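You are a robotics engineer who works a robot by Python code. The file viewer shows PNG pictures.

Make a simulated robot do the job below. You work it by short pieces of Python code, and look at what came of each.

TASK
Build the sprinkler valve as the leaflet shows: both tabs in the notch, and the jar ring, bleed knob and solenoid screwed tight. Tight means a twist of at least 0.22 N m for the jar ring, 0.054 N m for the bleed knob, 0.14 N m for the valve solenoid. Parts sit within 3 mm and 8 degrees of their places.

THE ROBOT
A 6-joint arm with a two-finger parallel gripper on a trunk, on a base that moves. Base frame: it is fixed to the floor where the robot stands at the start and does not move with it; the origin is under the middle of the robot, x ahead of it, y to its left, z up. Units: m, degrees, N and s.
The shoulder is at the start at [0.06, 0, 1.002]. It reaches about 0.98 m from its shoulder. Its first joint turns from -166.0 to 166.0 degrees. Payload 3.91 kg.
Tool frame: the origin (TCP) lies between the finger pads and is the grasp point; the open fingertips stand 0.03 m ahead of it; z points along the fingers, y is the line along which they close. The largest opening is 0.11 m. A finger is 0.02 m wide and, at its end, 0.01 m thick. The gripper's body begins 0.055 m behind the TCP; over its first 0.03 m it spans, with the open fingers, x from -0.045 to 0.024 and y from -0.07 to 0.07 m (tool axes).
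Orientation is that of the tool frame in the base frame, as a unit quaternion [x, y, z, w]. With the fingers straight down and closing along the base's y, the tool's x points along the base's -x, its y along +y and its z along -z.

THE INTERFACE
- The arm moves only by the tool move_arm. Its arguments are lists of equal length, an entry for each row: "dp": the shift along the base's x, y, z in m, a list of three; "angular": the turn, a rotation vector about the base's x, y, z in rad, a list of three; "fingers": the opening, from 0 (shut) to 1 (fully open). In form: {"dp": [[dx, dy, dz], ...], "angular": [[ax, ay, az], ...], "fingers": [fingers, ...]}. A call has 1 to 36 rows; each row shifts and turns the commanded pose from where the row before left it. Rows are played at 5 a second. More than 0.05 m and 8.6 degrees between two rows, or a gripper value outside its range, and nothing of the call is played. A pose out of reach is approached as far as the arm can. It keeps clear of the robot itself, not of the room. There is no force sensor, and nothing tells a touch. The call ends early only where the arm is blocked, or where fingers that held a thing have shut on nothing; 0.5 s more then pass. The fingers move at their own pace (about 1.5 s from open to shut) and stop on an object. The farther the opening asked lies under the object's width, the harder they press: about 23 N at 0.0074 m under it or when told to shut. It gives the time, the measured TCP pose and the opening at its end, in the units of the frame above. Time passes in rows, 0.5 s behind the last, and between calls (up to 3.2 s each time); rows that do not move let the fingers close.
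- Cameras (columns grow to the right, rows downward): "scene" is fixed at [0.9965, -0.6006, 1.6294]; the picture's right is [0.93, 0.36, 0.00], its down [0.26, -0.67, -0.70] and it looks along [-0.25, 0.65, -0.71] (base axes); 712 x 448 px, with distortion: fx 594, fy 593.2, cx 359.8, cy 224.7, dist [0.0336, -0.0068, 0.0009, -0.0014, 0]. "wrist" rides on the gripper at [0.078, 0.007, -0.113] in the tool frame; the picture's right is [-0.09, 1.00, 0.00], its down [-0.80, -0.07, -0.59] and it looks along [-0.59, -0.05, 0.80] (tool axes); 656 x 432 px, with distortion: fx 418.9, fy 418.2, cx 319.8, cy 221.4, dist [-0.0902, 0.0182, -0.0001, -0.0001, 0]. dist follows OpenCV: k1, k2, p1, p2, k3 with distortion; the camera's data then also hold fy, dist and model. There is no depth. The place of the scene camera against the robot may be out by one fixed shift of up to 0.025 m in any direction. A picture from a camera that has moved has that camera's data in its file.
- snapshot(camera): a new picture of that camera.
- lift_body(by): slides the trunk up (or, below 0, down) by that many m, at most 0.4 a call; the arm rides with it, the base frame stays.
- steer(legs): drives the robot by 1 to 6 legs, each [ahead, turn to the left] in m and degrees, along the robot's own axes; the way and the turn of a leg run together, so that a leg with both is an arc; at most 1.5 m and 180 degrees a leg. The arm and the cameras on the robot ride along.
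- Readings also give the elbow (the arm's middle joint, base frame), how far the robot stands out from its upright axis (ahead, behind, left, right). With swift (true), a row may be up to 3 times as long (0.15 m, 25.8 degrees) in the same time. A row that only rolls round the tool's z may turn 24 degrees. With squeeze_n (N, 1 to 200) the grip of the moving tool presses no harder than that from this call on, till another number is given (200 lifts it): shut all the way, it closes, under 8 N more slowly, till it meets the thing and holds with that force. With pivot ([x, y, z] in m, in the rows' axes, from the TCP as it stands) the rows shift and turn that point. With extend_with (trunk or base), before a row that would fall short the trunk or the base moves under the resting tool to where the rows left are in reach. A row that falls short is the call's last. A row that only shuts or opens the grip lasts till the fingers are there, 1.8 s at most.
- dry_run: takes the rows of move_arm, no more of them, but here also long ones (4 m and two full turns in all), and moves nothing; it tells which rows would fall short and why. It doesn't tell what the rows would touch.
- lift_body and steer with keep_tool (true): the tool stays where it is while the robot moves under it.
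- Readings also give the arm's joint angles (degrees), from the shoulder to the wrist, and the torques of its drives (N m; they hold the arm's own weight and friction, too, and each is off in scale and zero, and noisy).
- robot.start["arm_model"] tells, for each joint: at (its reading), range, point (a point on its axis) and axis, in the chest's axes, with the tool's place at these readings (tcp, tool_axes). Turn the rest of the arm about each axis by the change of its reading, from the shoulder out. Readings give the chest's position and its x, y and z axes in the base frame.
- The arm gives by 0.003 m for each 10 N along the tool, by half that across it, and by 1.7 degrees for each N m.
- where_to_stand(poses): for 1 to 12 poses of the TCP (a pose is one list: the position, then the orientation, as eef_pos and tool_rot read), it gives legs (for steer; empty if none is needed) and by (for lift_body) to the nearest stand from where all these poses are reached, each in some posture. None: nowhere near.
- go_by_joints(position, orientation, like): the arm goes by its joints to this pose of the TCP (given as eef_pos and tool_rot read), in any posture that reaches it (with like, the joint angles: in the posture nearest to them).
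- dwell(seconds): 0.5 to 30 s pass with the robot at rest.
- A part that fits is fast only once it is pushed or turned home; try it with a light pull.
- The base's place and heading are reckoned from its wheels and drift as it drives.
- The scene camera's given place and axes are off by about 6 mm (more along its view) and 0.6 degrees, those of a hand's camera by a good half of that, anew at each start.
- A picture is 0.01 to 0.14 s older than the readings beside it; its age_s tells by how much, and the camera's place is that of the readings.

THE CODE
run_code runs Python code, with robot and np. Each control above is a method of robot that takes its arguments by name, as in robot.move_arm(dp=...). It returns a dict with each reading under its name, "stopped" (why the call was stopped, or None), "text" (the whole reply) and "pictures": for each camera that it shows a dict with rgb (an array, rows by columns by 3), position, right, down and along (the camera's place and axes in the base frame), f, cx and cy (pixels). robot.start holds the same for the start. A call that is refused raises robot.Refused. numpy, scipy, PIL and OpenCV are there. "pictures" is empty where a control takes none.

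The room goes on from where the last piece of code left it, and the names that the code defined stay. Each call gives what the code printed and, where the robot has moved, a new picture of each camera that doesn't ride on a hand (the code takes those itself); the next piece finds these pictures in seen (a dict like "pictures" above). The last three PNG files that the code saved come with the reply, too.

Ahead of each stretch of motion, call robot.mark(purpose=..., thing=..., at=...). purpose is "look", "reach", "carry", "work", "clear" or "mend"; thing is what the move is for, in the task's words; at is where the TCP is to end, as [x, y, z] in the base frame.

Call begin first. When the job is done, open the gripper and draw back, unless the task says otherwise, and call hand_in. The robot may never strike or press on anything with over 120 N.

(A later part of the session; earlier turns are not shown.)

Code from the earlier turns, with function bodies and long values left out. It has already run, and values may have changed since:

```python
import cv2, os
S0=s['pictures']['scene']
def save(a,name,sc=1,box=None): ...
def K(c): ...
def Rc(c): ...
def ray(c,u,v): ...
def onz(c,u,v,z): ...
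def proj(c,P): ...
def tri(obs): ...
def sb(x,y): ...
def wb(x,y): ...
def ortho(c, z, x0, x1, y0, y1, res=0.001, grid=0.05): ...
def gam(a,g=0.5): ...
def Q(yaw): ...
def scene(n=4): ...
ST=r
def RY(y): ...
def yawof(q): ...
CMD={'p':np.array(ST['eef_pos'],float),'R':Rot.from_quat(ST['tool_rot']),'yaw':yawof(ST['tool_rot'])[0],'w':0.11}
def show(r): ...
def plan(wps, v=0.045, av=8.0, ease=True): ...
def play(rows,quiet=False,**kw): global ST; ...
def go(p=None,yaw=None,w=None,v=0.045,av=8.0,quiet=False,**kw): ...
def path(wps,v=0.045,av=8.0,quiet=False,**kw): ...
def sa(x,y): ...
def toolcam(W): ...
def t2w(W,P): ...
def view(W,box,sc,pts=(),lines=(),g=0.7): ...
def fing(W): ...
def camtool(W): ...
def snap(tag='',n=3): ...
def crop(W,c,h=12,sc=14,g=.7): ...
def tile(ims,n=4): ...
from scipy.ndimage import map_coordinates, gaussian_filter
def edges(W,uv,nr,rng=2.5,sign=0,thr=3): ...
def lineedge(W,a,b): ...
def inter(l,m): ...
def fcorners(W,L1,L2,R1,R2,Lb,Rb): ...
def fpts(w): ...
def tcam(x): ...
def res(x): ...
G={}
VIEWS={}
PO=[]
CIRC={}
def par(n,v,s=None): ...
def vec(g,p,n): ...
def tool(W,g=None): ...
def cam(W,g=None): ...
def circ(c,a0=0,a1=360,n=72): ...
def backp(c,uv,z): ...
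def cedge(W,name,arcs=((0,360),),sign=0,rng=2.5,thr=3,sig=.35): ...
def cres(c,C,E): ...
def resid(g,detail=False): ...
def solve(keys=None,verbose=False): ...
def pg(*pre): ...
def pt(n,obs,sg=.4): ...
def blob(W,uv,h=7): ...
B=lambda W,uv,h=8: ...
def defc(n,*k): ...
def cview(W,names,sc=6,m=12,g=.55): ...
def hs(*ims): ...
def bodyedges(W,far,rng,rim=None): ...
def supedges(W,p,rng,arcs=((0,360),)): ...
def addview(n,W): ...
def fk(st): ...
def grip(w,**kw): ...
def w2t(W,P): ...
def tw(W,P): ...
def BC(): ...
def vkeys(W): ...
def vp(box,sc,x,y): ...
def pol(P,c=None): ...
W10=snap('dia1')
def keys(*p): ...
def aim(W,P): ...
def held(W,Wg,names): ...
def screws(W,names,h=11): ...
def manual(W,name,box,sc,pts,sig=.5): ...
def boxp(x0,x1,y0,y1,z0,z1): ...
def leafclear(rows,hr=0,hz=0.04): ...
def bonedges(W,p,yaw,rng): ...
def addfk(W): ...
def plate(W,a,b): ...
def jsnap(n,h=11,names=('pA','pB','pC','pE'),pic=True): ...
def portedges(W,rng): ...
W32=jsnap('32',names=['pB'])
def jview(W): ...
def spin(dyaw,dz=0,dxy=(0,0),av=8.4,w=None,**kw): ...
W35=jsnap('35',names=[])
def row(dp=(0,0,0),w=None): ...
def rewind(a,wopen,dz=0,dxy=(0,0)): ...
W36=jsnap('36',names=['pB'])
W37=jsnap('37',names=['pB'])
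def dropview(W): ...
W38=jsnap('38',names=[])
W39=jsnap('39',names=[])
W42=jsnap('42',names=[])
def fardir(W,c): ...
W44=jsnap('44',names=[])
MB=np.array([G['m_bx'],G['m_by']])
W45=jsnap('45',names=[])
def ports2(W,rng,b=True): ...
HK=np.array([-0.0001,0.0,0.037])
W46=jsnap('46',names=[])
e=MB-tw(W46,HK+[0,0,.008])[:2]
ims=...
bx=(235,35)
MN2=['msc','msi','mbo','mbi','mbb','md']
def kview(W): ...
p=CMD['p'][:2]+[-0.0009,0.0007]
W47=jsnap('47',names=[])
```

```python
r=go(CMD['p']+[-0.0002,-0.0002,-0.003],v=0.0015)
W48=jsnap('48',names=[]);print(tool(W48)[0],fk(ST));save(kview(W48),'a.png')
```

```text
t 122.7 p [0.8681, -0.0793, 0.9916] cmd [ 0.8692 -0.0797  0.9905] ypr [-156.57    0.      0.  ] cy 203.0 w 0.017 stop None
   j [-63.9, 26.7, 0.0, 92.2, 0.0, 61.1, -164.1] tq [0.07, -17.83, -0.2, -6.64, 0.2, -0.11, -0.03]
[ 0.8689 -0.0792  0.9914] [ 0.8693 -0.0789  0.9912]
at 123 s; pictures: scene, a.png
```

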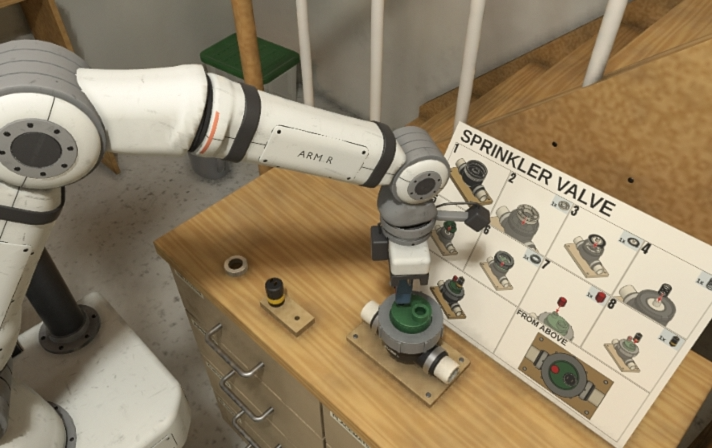

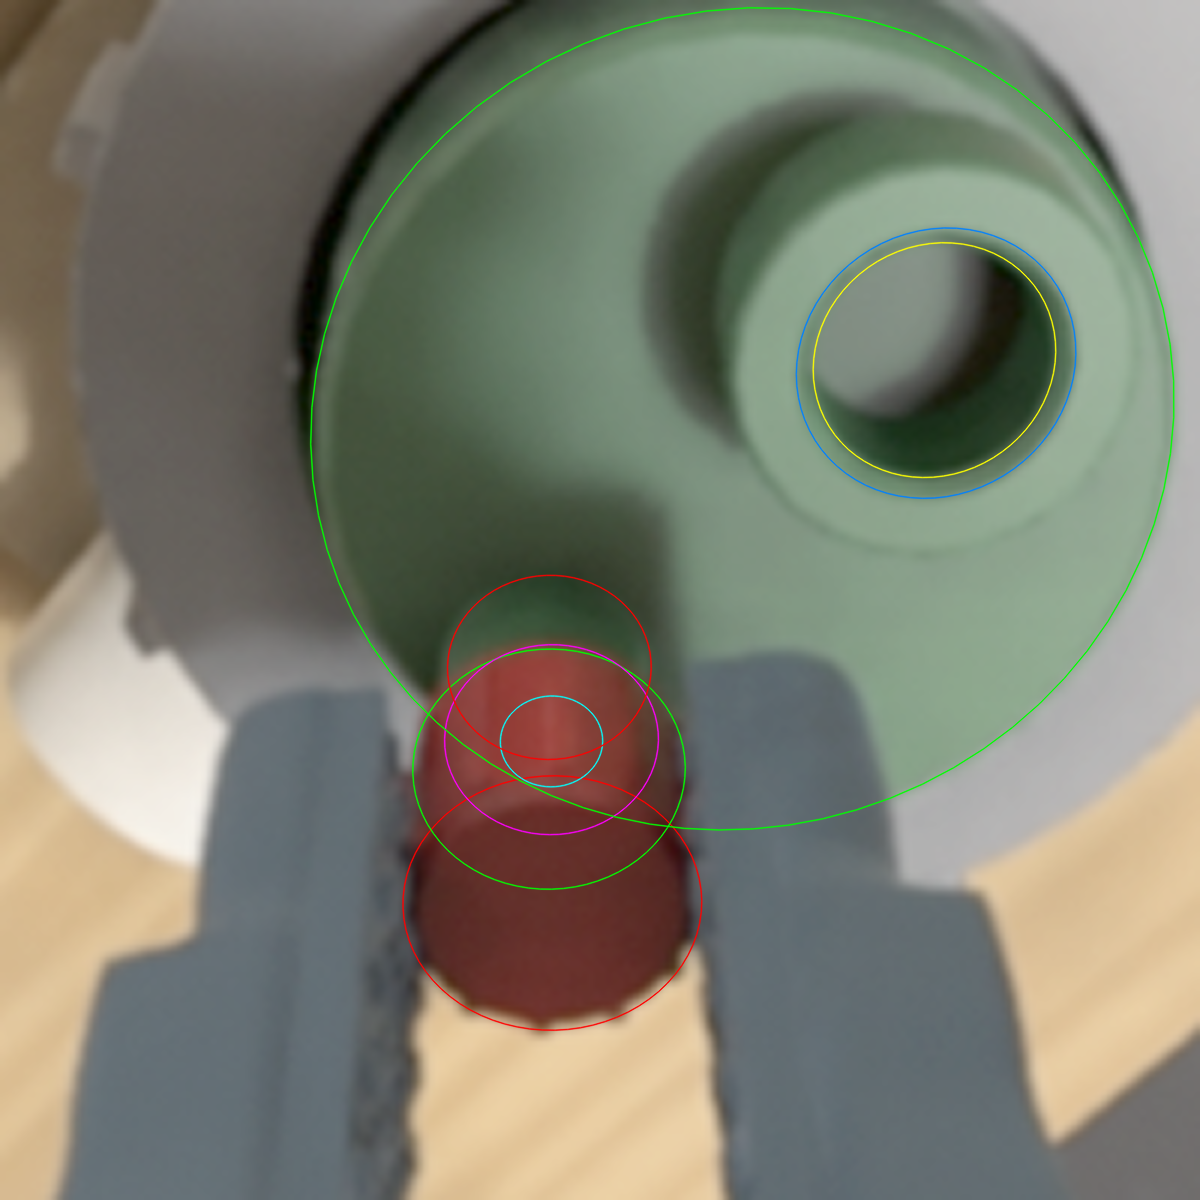

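```python
robot.mark(purpose='work',thing='screw the bleed knob tight',at=[*MB,0.988])
def kcrop(W,g=.6): return cv2.resize(gam(W,g)[125:220,292:362],None,fx=6,fy=6,interpolation=cv2.INTER_CUBIC)
ims=[kcrop(W48)];cnt=[48]
def nsnap():
    cnt[0]+=1;W=snap(str(cnt[0]));addview(str(cnt[0]),W);addfk(W);print('   est',tool(W)[0]);return W
for a in (-165,-163):
    r=spin(a,-0.0004,av=22);W=nsnap();ims.append(kcrop(W))
    if r['stopped'] or abs(r['joint torques'][6])>0.2: break
save(hs(*ims),'b.png');save(kview(W),'a.png')
S=scene();save(gam(S,.6),'c.png',10,(360,245,450,345))
```

```text
t 124.8 p [0.8678, -0.0793, 0.9911] cmd [ 0.8692 -0.0797  0.9901] ypr [38.43 -0.54 -0.19] cy 38.0 w 0.017 stop None
   j [-64.0, 26.4, 0.0, 92.8, -0.3, 60.4, 1.1] tq [-0.82, -17.88, -0.06, -5.48, 0.13, 0.33, 0.06]
   est [ 0.8679 -0.0795  0.9909]
t 127.1 p [0.8681, -0.08, 0.9903] cmd [ 0.8692 -0.0797  0.9897] ypr [-124.56   -0.15    0.05] cy -125.0 w 0.017 stop None
   j [-63.9, 26.7, 0.0, 92.3, 0.0, 61.2, 163.8] tq [-0.18, -18.65, -0.2, -7.05, 0.1, -0.09, 0.05]
   est [ 0.8681 -0.0794  0.9908]
at 127 s; pictures: scene, b.png, a.png, c.png
```

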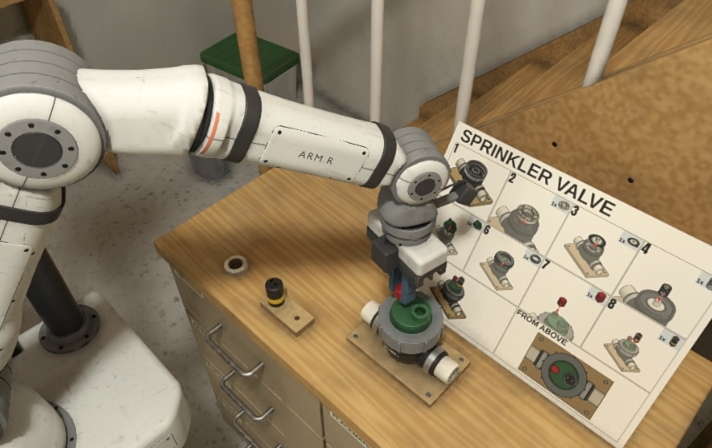

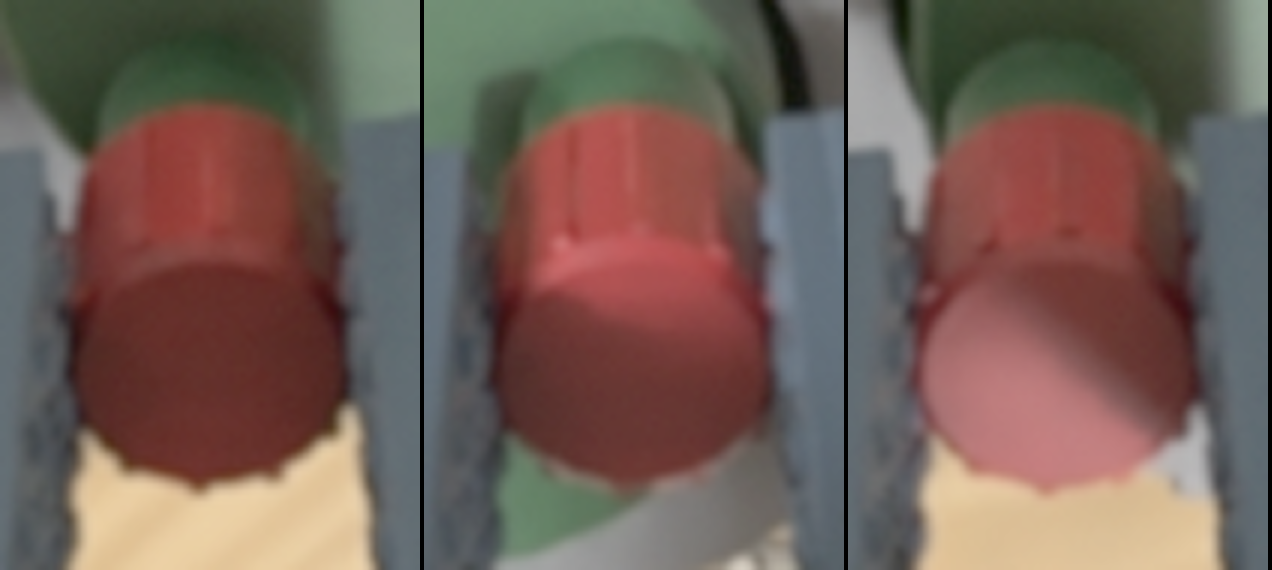

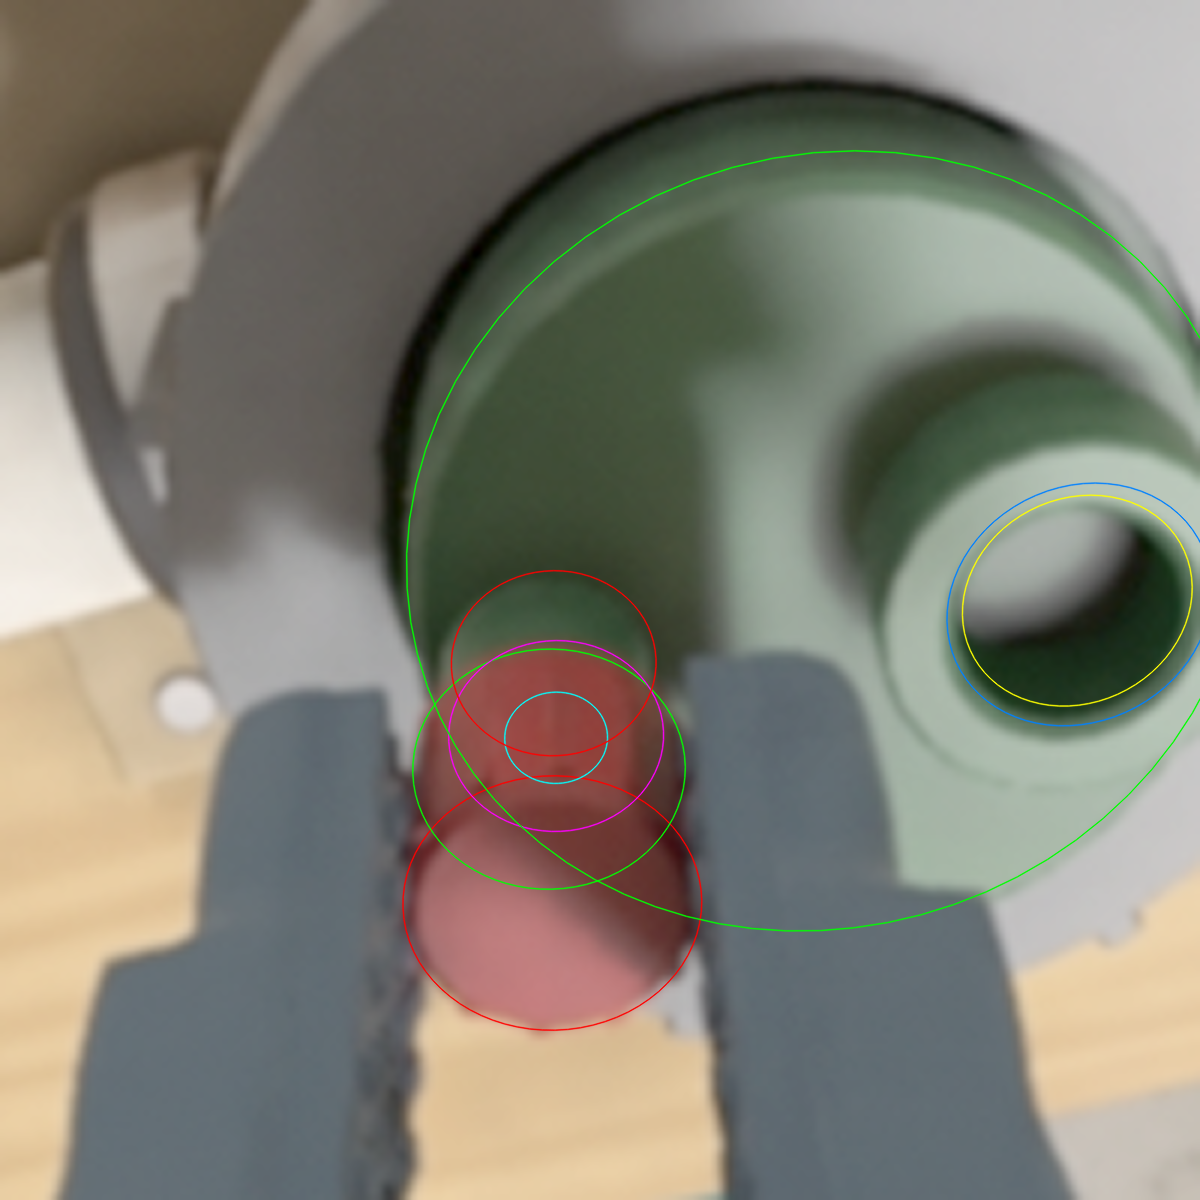

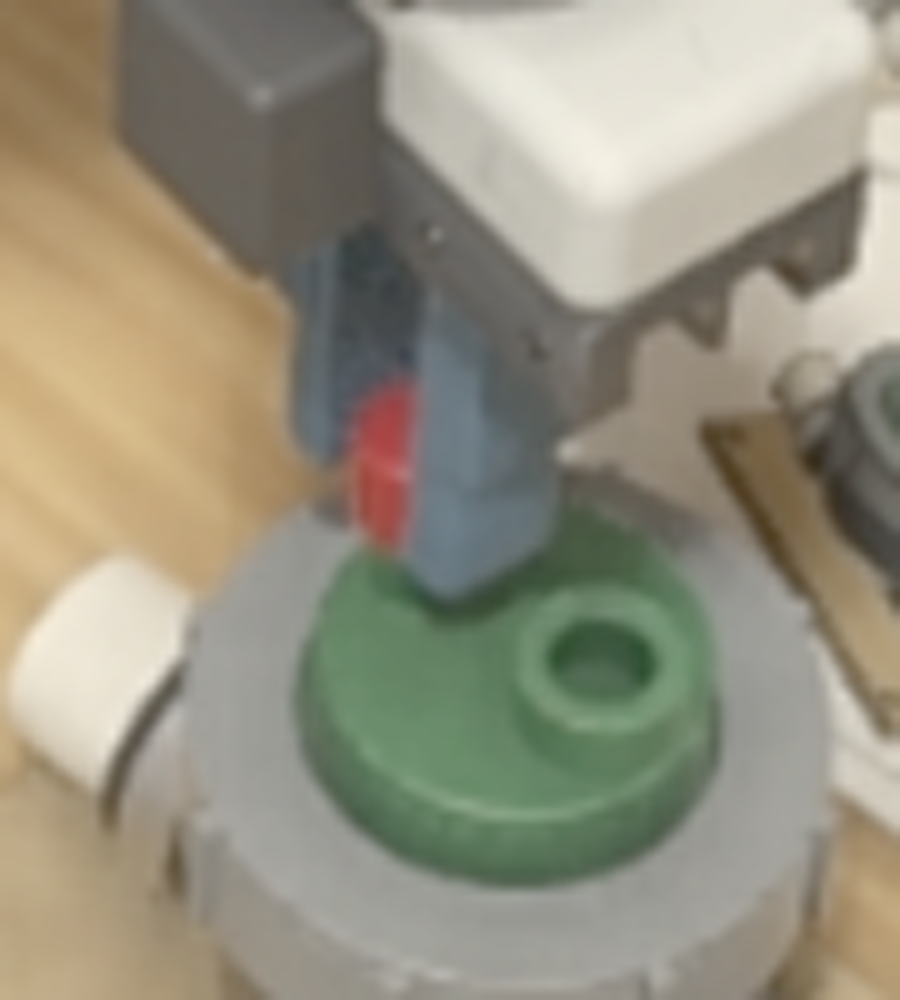

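```python
r=rewind(330,0.030,0.0012,(0.0001,-0.0001));W=nsnap();ims=[kcrop(W)]
save(kview(W),'a.png')
```

```text
t 131.6 p [0.8683, -0.0799, 0.9904] cmd [ 0.8693 -0.0798  0.9909] ypr [-154.71   -0.08    0.34] cy 205.0 w 0.0304 stop None
   j [-64.0, 26.7, 0.0, 92.3, -0.3, 61.2, -166.0] tq [0.22, -20.21, -0.06, -7.97, 0.01, 0.01, -0.05]
   est [ 0.8685 -0.0793  0.9908]
at 132 s; pictures: scene, a.png
```

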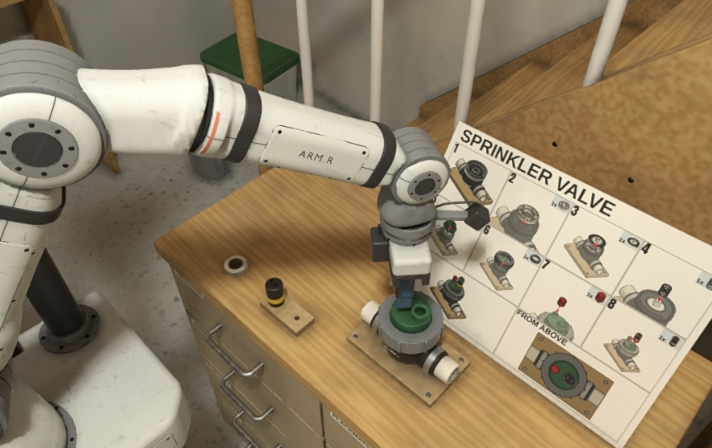

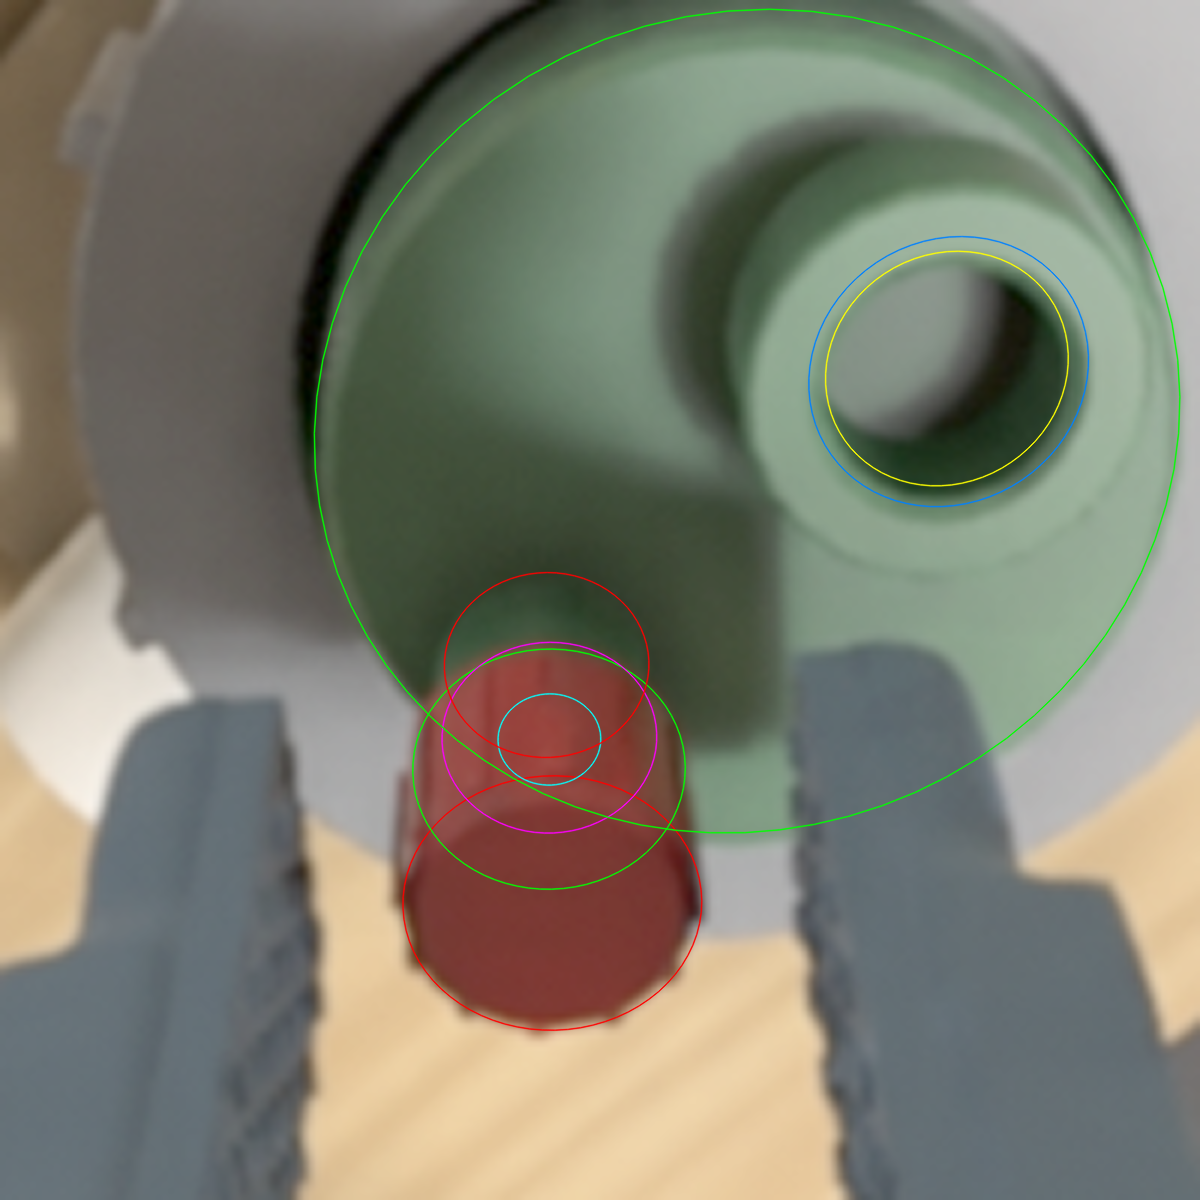

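```python
def ribphase(W):
    # phase (deg, mod 30) of the ribs on the far outline, in the hand
    c=cam(W44);a=np.arange(135-48,135+48,2.);C=CIRC['kt'](G);rs=np.linspace(.0078,.0104,14)
    P=np.array([[C[0]+r*np.cos(np.radians(t)),C[1]+r*np.sin(np.radians(t)),C[2]] for t in a for r in rs]);uv=proj(c,P)
    im=W['rgb'].astype(float);f=im[...,0]/(im[...,1]+5)
    v=map_coordinates(f,[uv[:,1],uv[:,0]],order=1).reshape(len(a),-1);v=(v-v[:,-1:])/(v[:,:1]-v[:,-1:]);s=np.clip(v,0,1).sum(1)
    t=np.radians(a*12);x=(a-135)/48;A=np.c_[np.cos(t),np.sin(t),np.vander(x,4)];k=np.linalg.lstsq(A,s,rcond=None)[0]
    return round(np.degrees(np.arctan2(k[1],k[0]))/12%30,1),round(np.hypot(k[0],k[1]),2)
print([ribphase(VIEWS[str(n)]) for n in range(45,52)])
grip(0,quiet=True,squeeze_n=12);W=nsnap();ims=[kcrop(W)];ph0=ribphase(W)[0]
def dph(W): return (ribphase(W)[0]-ph0+15)%30-15
for a in (-165,-165):
    r=spin(a,-0.0005,av=22);W=nsnap();ims.append(kcrop(W));print('   slip',dph(W))
    if r['stopped'] or abs(r['joint torques'][6])>0.17 or abs(dph(W))>5: break
save(hs(*ims),'b.png');save(kview(W),'a.png')
```

```text
[(np.float64(7.0), np.float64(0.65)), (np.float64(7.1), np.float64(0.63)), (np.float64(6.6), np.float64(0.6)), (np.float64(6.6), np.float64(0.61)), (np.float64(6.4), np.float64(0.5)), (np.float64(6.7), np.float64(1.06)), (np.float64(5.5), np.float64(0.64))]
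   est [ 0.8688 -0.0791  0.9905]
t 135.0 p [0.8674, -0.0805, 0.9891] cmd [ 0.8693 -0.0798  0.9904] ypr [39.99 -0.04  0.11] cy 40.0 w 0.017 stop None
   j [-63.9, 26.6, 0.0, 92.6, 0.1, 60.7, -1.0] tq [-0.2, -19.19, 0.02, -8.04, 0.19, -0.04, 0.0]
   est [ 0.8677 -0.0797  0.99  ]
   slip 3.299999999999997
t 137.1 p [0.8672, -0.0802, 0.9886] cmd [ 0.8693 -0.0798  0.9899] ypr [-124.72    0.05    0.15] cy -125.0 w 0.017 stop None
   j [-64.0, 26.7, 0.0, 92.6, -0.2, 60.7, 164.2] tq [-0.11, -17.87, -0.19, -6.92, 0.24, -0.04, -0.06]
   est [ 0.868  -0.0796  0.9892]
   slip 1.1000000000000014
at 137 s; pictures: scene, b.png, a.png
```

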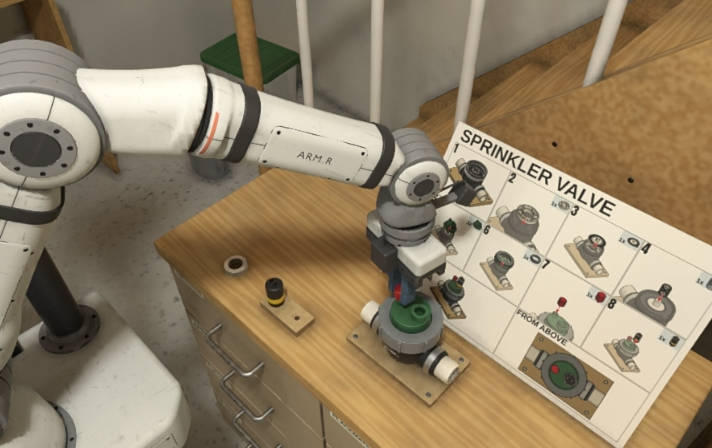

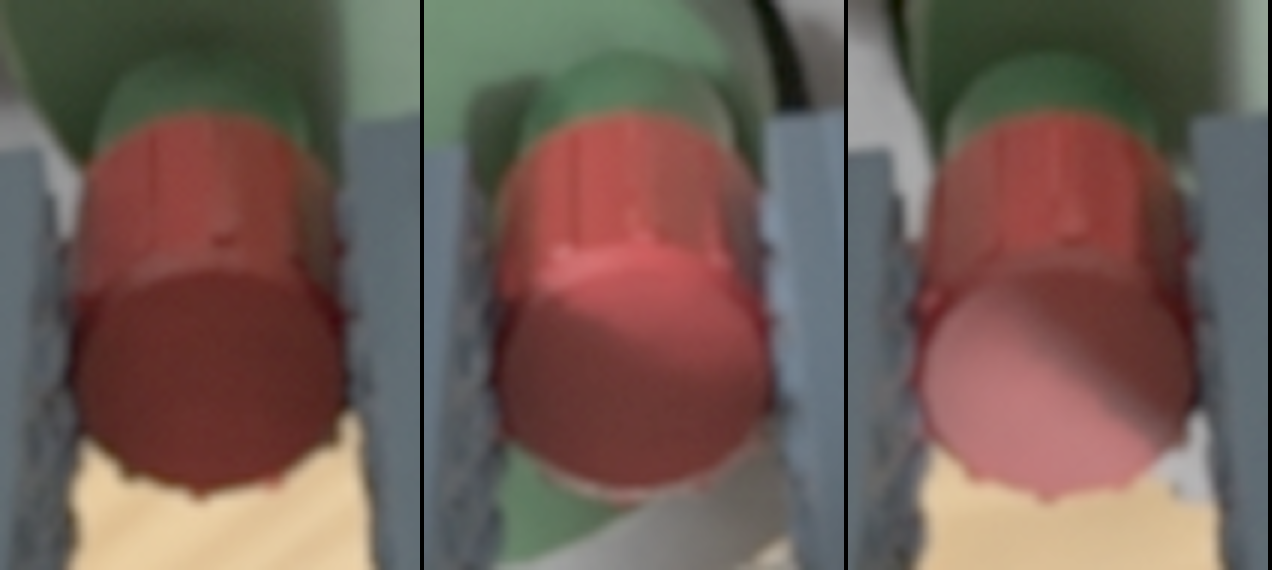

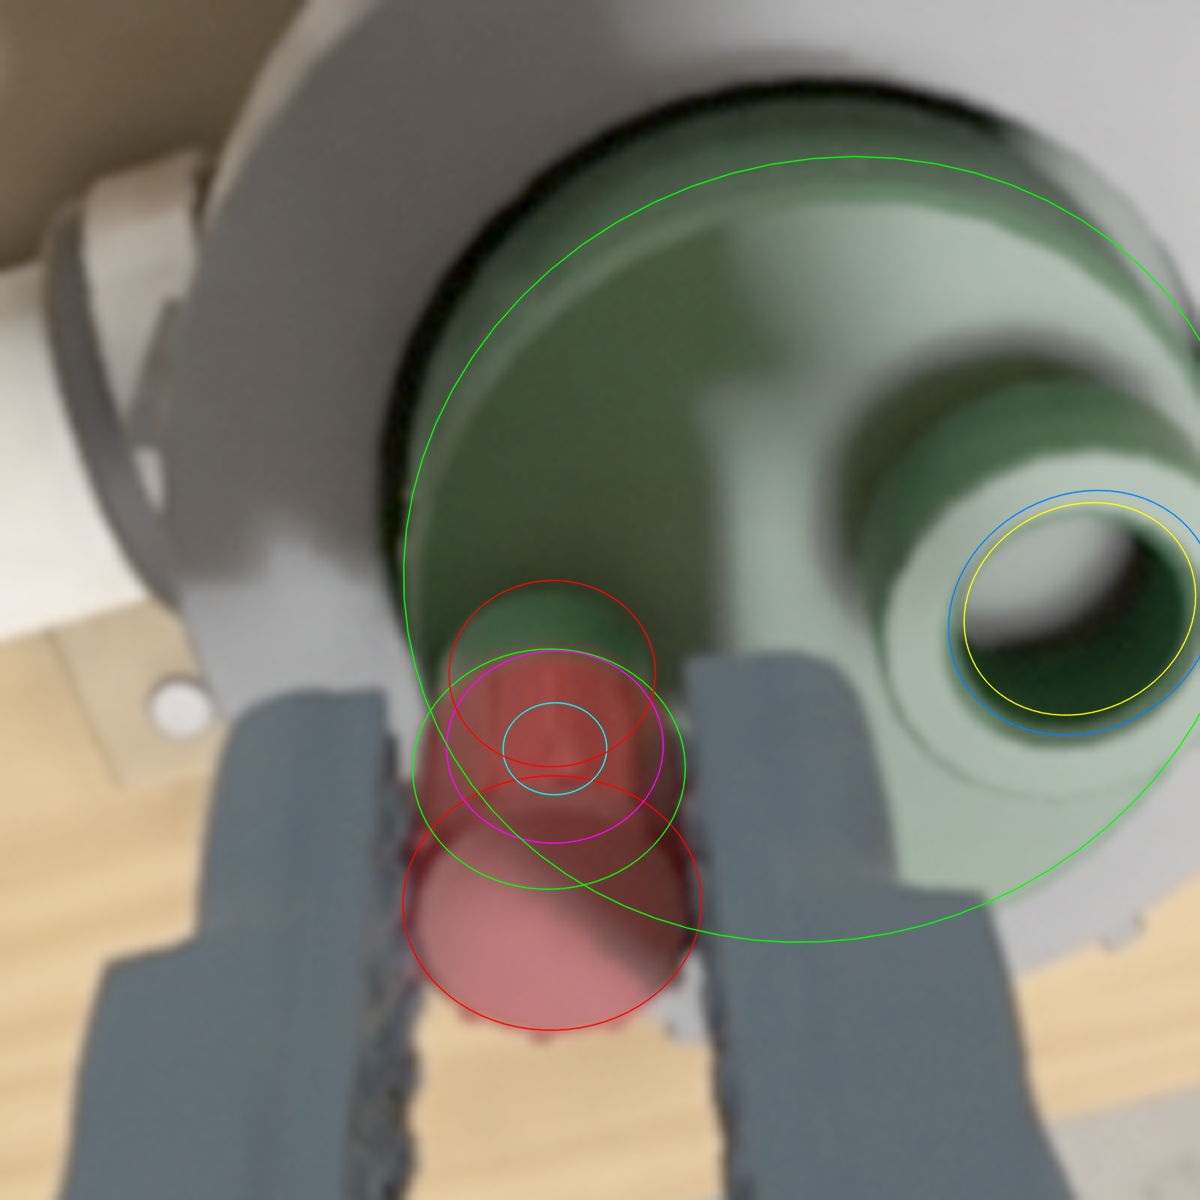

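```python
r=rewind(330,0.030,0.0,(0.0002,0.0))
grip(0,quiet=True,squeeze_n=12);W=nsnap();ims=[kcrop(W)];ph0=ribphase(W)[0]
for a in (-72,-90,-90,-78):
    r=spin(a,a/360*0.001,av=18);W=nsnap();ims.append(kcrop(W));print('   slip',dph(W),ribphase(W))
    if r['stopped'] or abs(r['joint torques'][6])>0.15 or abs(dph(W))>5: break
save(hs(*ims),'b.png');save(kview(W),'a.png')
```

```text
t 141.3 p [0.8695, -0.0805, 0.989] cmd [ 0.8695 -0.0798  0.9899] ypr [-154.59   -0.14    0.09] cy 205.0 w 0.03 stop None
   j [-63.9, 26.8, 0.0, 92.5, -0.2, 60.9, -166.1] tq [-0.5, -20.03, -0.1, -7.83, 0.15, -0.02, 0.02]
   est [ 0.8683 -0.0803  0.9878]
t 144.3 p [0.8683, -0.0805, 0.989] cmd [ 0.8695 -0.0798  0.9897] ypr [133.48  -0.06   0.15] cy 133.0 w 0.0169 stop None
   j [-63.8, 26.9, 0.0, 92.4, 0.1, 60.9, -94.3] tq [0.02, -21.61, -0.02, -8.17, -0.01, -0.15, 0.01]
   est [ 0.8687 -0.08    0.9884]
   slip -3.0 (np.float64(4.2), np.float64(0.27))
t 145.9 p [0.8682, -0.0803, 0.9889] cmd [ 0.8695 -0.0798  0.9895] ypr [43.33 -0.26  0.02] cy 43.0 w 0.0169 stop None
   j [-63.8, 26.7, 0.0, 92.8, 0.2, 60.4, -4.2] tq [-0.08, -21.79, -0.06, -8.11, 0.12, 0.11, -0.05]
   est [ 0.8684 -0.0801  0.9882]
   slip 3.3000000000000007 (np.float64(10.5), np.float64(0.29))
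t 147.4 p [0.8683, -0.0805, 0.9886] cmd [ 0.8695 -0.0798  0.9892] ypr [-46.77   0.05   0.11] cy -47.0 w 0.0169 stop None
   j [-63.8, 26.6, 0.0, 92.8, 0.1, 60.4, 85.9] tq [0.8, -23.04, 0.16, -8.82, -0.17, 0.39, -0.05]
   est [ 0.8685 -0.08    0.9886]
   slip -0.5 (np.float64(6.7), np.float64(0.6))
t 148.9 p [0.8686, -0.0801, 0.9885] cmd [ 0.8695 -0.0798  0.989 ] ypr [-124.72    0.1     0.05] cy -125.0 w 0.0169 stop None
   j [-63.8, 26.7, 0.0, 92.7, 0.0, 60.6, 163.8] tq [0.94, -23.59, -0.1, -8.39, -0.14, 0.31, 0.05]
   est [ 0.8686 -0.0801  0.9882]
   slip -0.6999999999999993 (np.float64(6.5), np.float64(0.8))
at 149 s; pictures: scene, a.png
```

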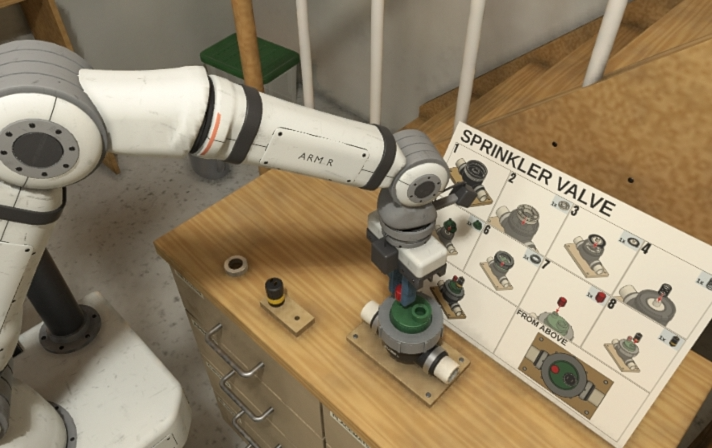

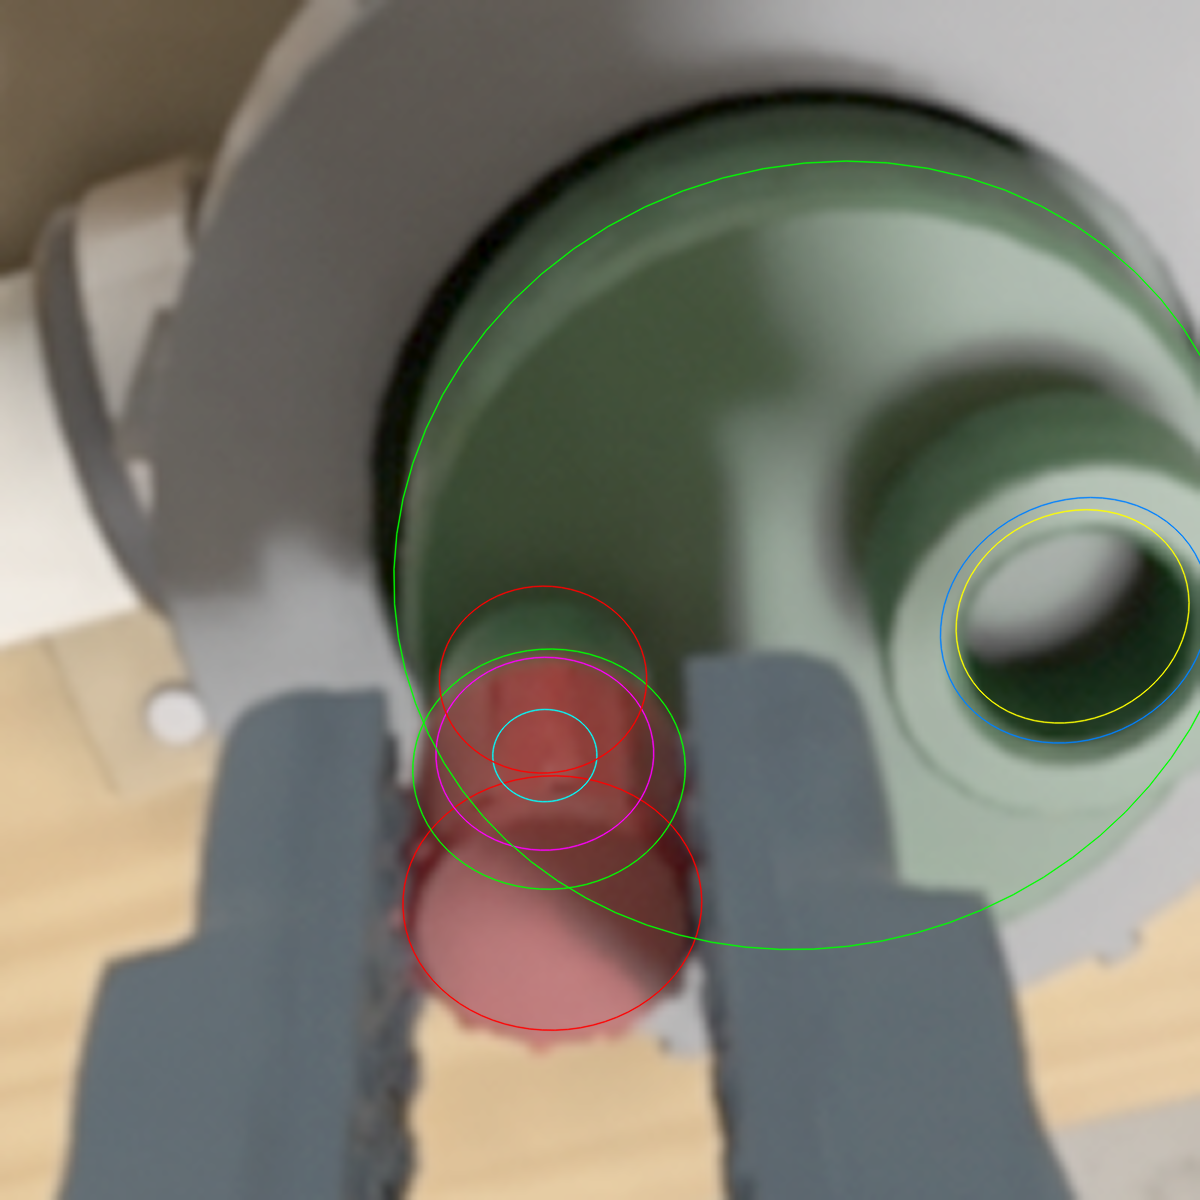

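```python
r=rewind(330,0.030,0.0,(-0.0002,0.0002))
grip(0,quiet=True,squeeze_n=12);W=nsnap();ims=[kcrop(W)];ph0=ribphase(W)[0]
for a in (-75,-16,-14):
    r=spin(a,a/360*0.0014,av=12 if a<-20 else 8);W=nsnap();ims.append(kcrop(W));print('   slip',dph(W),ribphase(W))
    if r['stopped'] or abs(r['joint torques'][6])>0.17 or abs(dph(W))>6: break
save(tile(ims,2),'b.png');save(kview(W),'a.png')
```

```text
t 153.1 p [0.8683, -0.0802, 0.989] cmd [ 0.8693 -0.0796  0.989 ] ypr [-154.46   -0.27    0.17] cy 205.0 w 0.0301 stop None
   j [-63.9, 26.9, 0.0, 92.3, -0.1, 61.1, -166.2] tq [-0.99, -20.0, -0.14, -8.01, 0.02, -0.04, 0.02]
   est [ 0.8688 -0.0796  0.9889]
t 156.3 p [0.8682, -0.0804, 0.9887] cmd [ 0.8693 -0.0796  0.9887] ypr [130.46  -0.26  -0.01] cy 130.0 w 0.0171 stop None
   j [-63.8, 26.7, 0.0, 92.7, 0.3, 60.6, -91.5] tq [0.2, -21.73, -0.26, -7.75, 0.04, 0.23, 0.04]
   est [ 0.8681 -0.0797  0.9886]
   slip 0.5 (np.float64(6.7), np.float64(0.55))
t 157.2 p [0.8683, -0.0805, 0.9885] cmd [ 0.8693 -0.0796  0.9886] ypr [114.65  -0.12  -0.19] cy 114.0 w 0.0169 stop None
   j [-63.8, 26.6, 0.0, 92.9, 0.1, 60.4, -75.5] tq [0.96, -21.07, -0.3, -7.99, -0.2, 0.47, -0.02]
   est [ 0.8681 -0.0804  0.9884]
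   slip 0.0 (np.float64(6.2), np.float64(0.44))
t 158.1 p [0.8689, -0.0796, 0.9881] cmd [ 0.8693 -0.0796  0.9886] ypr [100.55  -0.15  -0.18] cy 100.0 w 0.0169 stop None
   j [-63.8, 26.6, 0.0, 92.8, 0.0, 60.3, -61.4] tq [-0.7, -21.53, -0.18, -7.85, 0.1, 0.48, 0.09]
   est [ 0.869  -0.0802  0.9885]
   slip 12.8 (np.float64(19.0), np.float64(0.07))
at 158 s; pictures: scene, b.png, a.png
```

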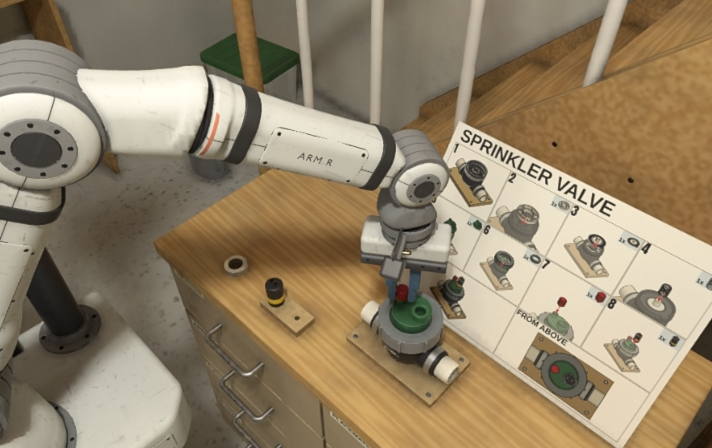

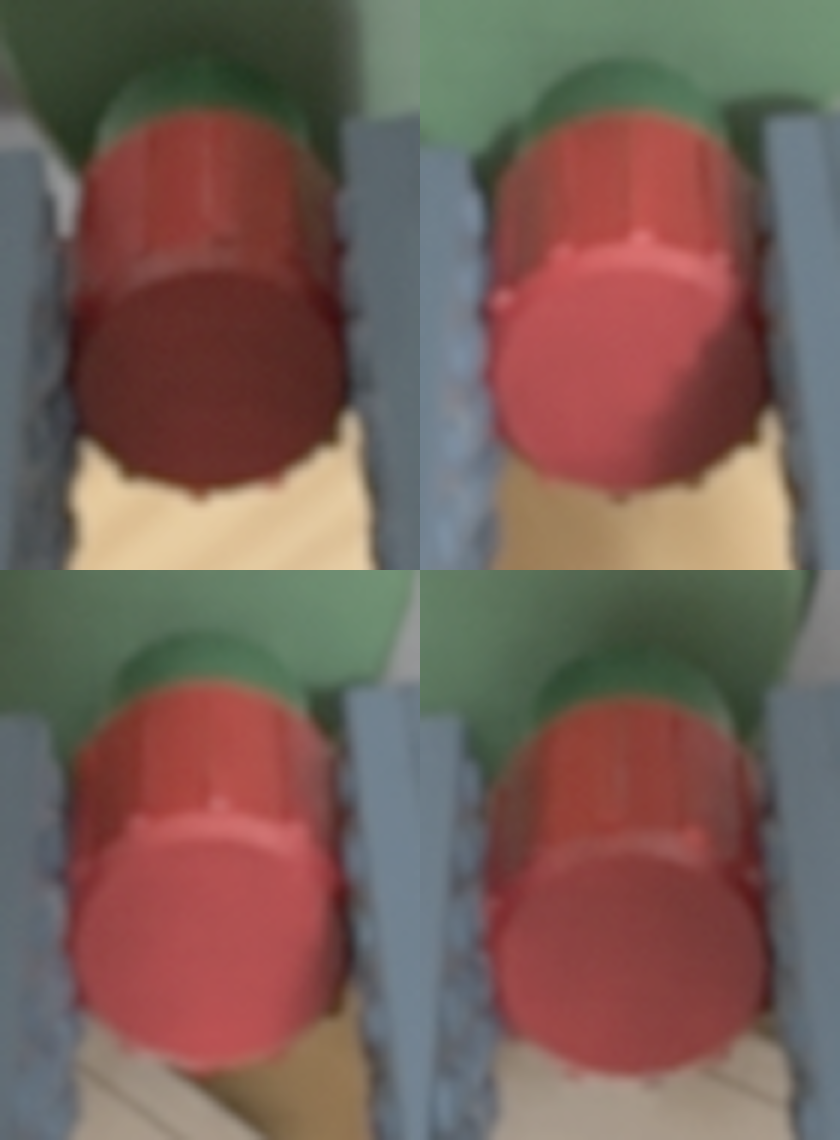

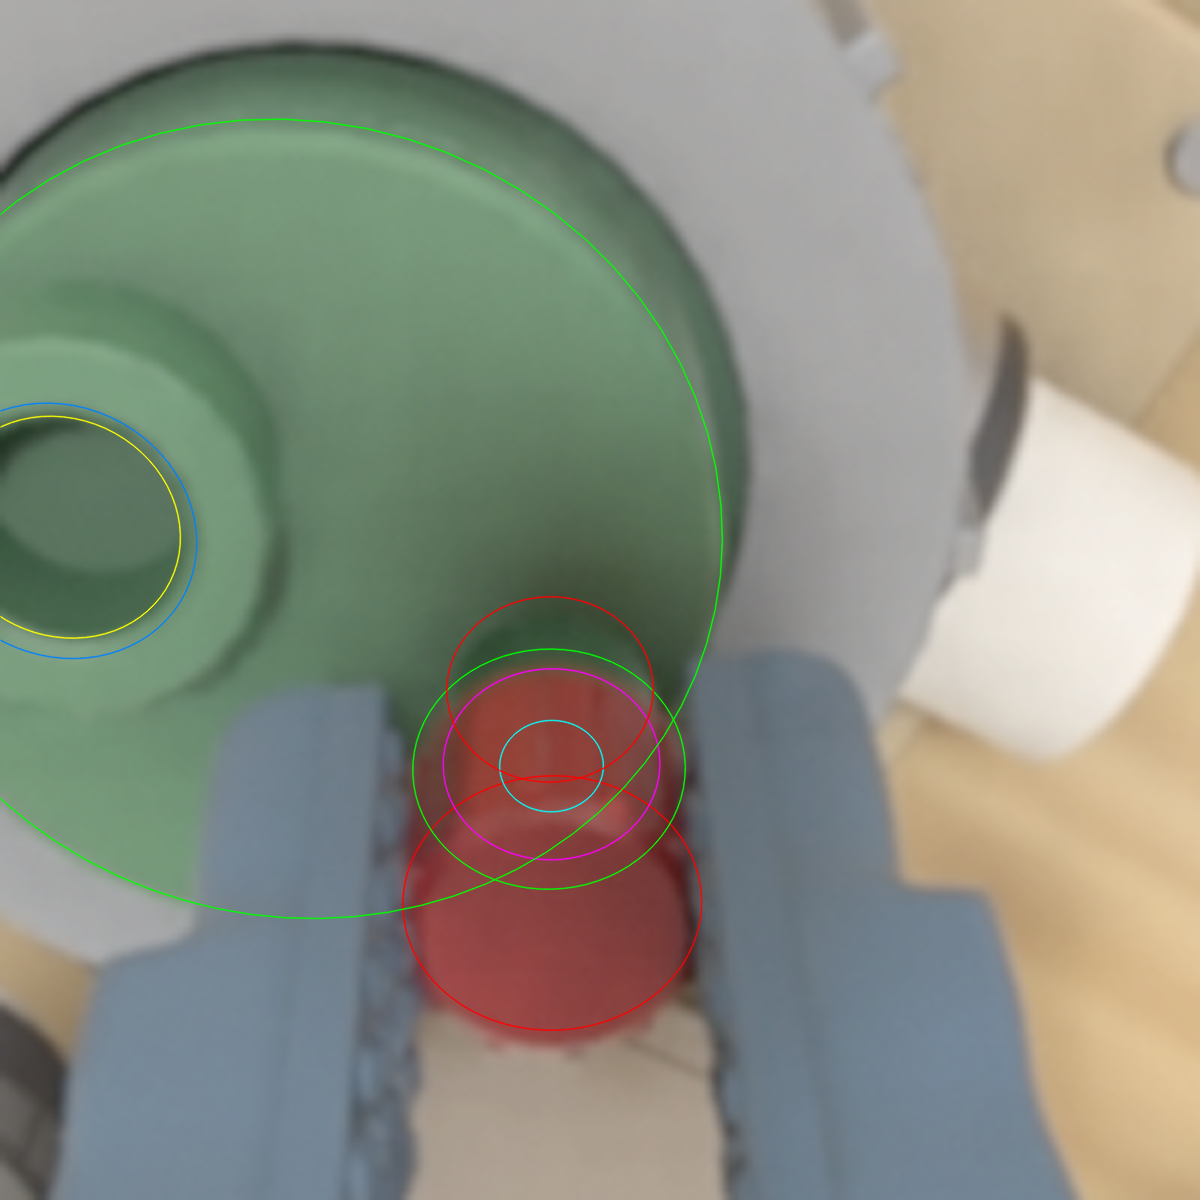

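```python
tq=[]
for a in (-4,-4,-4):
    r=spin(a,0,av=4);tq.append(r['joint torques'][6])
W=nsnap();print(tq,np.mean(tq))
save(hs(ims[-1],kcrop(W)),'b.png')
# solenoid from earlier views
for n,v in dict(o_r=.0135,o_zb=.8405,o_z=.8835,o_y1=.8475,o_y2=.857).items(): par(n,v,.01)
defc('ob','o_x','o_y','o_zb','o_r');defc('oy1','o_x','o_y','o_y1','o_r');defc('oy2','o_x','o_y','o_y2','o_r')
OC=[G['o_x'],G['o_y']]
def soledges(W,rng,top=70,bot=50):
    a=fardir(W,OC);cedge(W,'ot',[(a-top,a-25),(a+25,a+top)],1,rng,5,sig=.6);cedge(W,'ob',[(a+180-bot,a+180+bot)],1,rng,3,sig=.5)
    cedge(W,'oy1',[(a+115,a+245)],-1,rng,3,sig=.4);cedge(W,'oy2',[(a+115,a+245)],1,rng,3,sig=.4)
for rng in (4,2):
    for V in (W10,W42,S0): soledges(V,rng*(.6 if V is S0 else 1))
    solve(keys('o_'))
pg('o_');ON=['ot','ob','oy1','oy2']
save(hs(cview(W10,ON,5,8,.7),cview(W42,ON,5,8,.7),cview(S0,ON,14,4,.7)),'a.png')
```

```text
t 158.8 p [0.8704, -0.0797, 0.9892] cmd [ 0.8693 -0.0796  0.9886] ypr [96.32 -0.33  0.14] cy 96.0 w 0.017 stop None
   j [-63.7, 26.8, 0.0, 92.5, 0.2, 60.7, -57.4] tq [1.09, -21.7, -0.03, -7.4, -0.11, 0.61, 0.07]
t 159.3 p [0.8701, -0.0797, 0.9892] cmd [ 0.8693 -0.0796  0.9886] ypr [92.43 -0.16 -0.  ] cy 92.0 w 0.017 stop None
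   j [-63.8, 26.7, 0.0, 92.6, 0.2, 60.5, -53.5] tq [-0.12, -21.6, 0.0, -7.31, 0.08, 0.43, 0.1]
t 159.8 p [0.869, -0.0789, 0.9889] cmd [ 0.8693 -0.0796  0.9886] ypr [88.7  -0.25 -0.24] cy 88.0 w 0.0173 stop None
   j [-63.8, 26.6, 0.0, 92.8, 0.1, 60.2, -49.6] tq [-0.62, -20.37, -0.14, -6.21, 0.11, 0.57, 0.06]
   est [ 0.8689 -0.0796  0.9887]
[0.07, 0.1, 0.06] 0.07666666666666667
o_x=657.8(0.0) o_y=-76.1(0.1) o_z=884.4(0.2) o_r=13.9(0.1) o_zb=841.9(0.2) o_y1=850.3(0.2) o_y2=861.1(0.2)
at 160 s; pictures: scene, b.png, a.png
```

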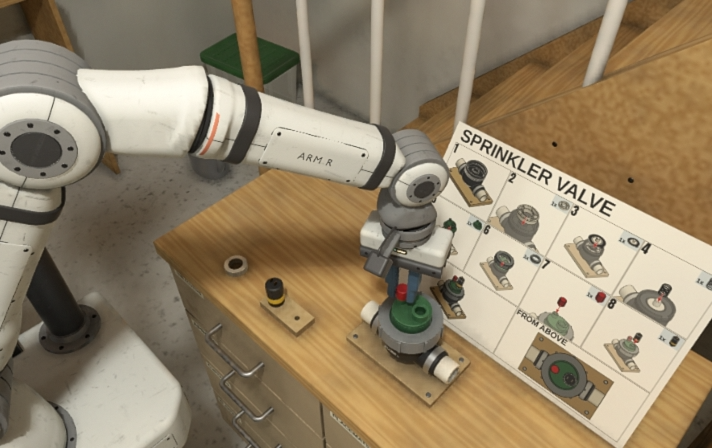

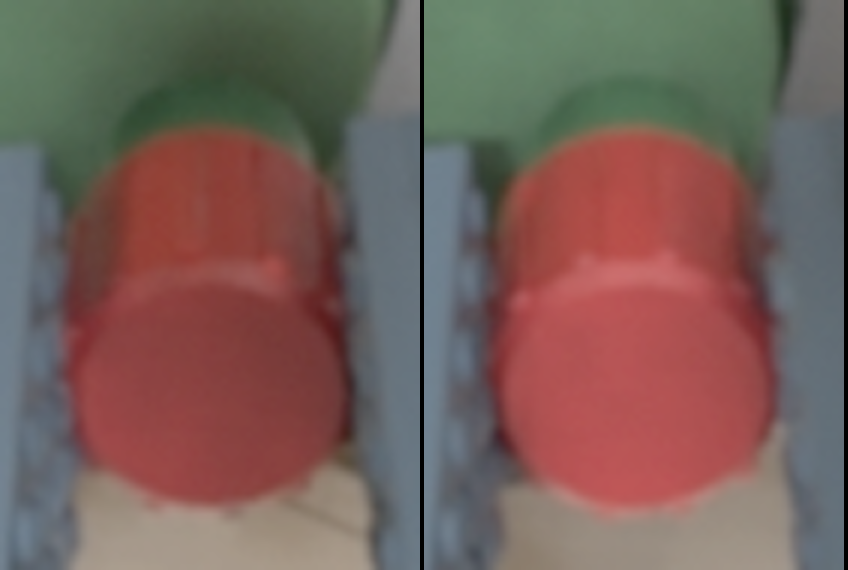

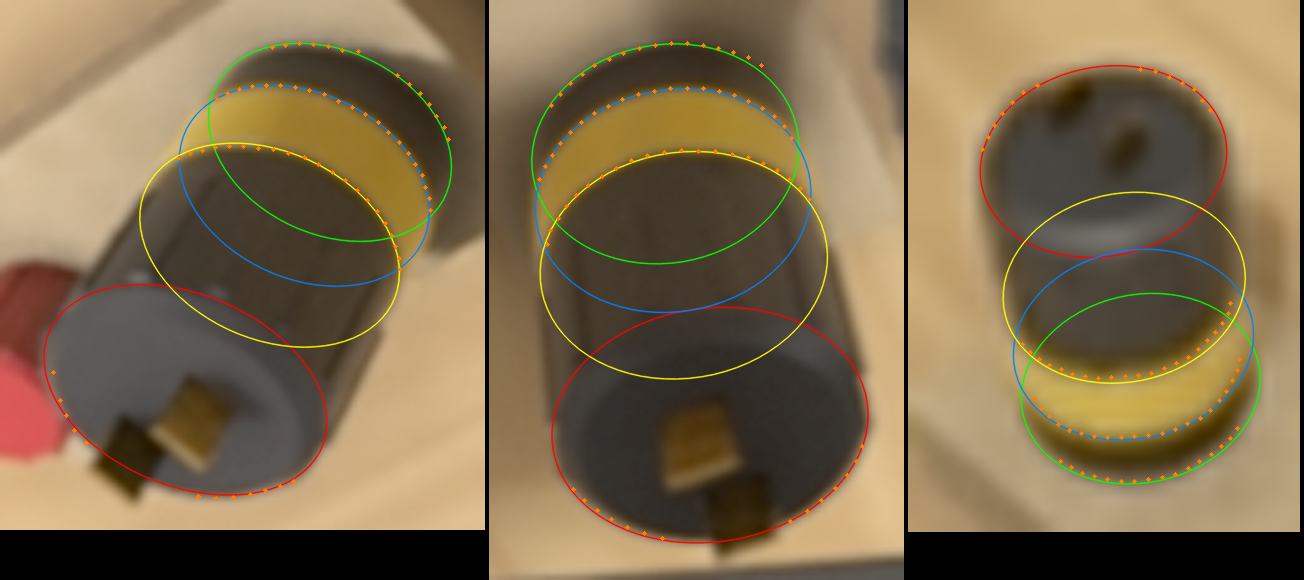

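```python
grip(0,quiet=True,squeeze_n=20);Wp=nsnap();tq=[]
for a in (-4,-4,-4):
    r=spin(a,0,av=4);tq.append(r['joint torques'][6])
    if tq[-1]>0.2: break
W=nsnap();print(tq,np.mean(tq))
save(cv2.resize(hs(kcrop(Wp),kcrop(W)),None,fx=1.5,fy=1.5),'b.png')
```

```text
est [ 0.8689 -0.0798  0.9889]
t 160.8 p [0.8689, -0.0792, 0.989] cmd [ 0.8693 -0.0796  0.9886] ypr [84.57 -0.41 -0.06] cy 84.0 w 0.0169 stop None
   j [-63.8, 26.6, 0.0, 92.8, 0.3, 60.3, -45.8] tq [-0.2, -21.52, 0.13, -7.42, 0.13, 0.46, 0.14]
t 161.3 p [0.8685, -0.0793, 0.989] cmd [ 0.8693 -0.0796  0.9886] ypr [80.76 -0.41 -0.05] cy 80.0 w 0.0165 stop None
   j [-63.8, 26.5, 0.0, 93.0, 0.2, 60.1, -41.7] tq [-0.68, -21.4, -0.23, -7.56, 0.19, 0.42, 0.15]
t 161.8 p [0.8688, -0.0814, 0.9885] cmd [ 0.8693 -0.0796  0.9886] ypr [76.76 -0.32  0.04] cy 76.0 w 0.0167 stop None
   j [-63.7, 26.6, 0.0, 92.8, 0.4, 60.4, -37.9] tq [0.35, -20.12, -0.07, -7.44, -0.22, 0.39, 0.15]
   est [ 0.8687 -0.0807  0.9889]
[0.14, 0.15, 0.15] 0.1466666666666667
at 162 s; pictures: scene, b.png
```

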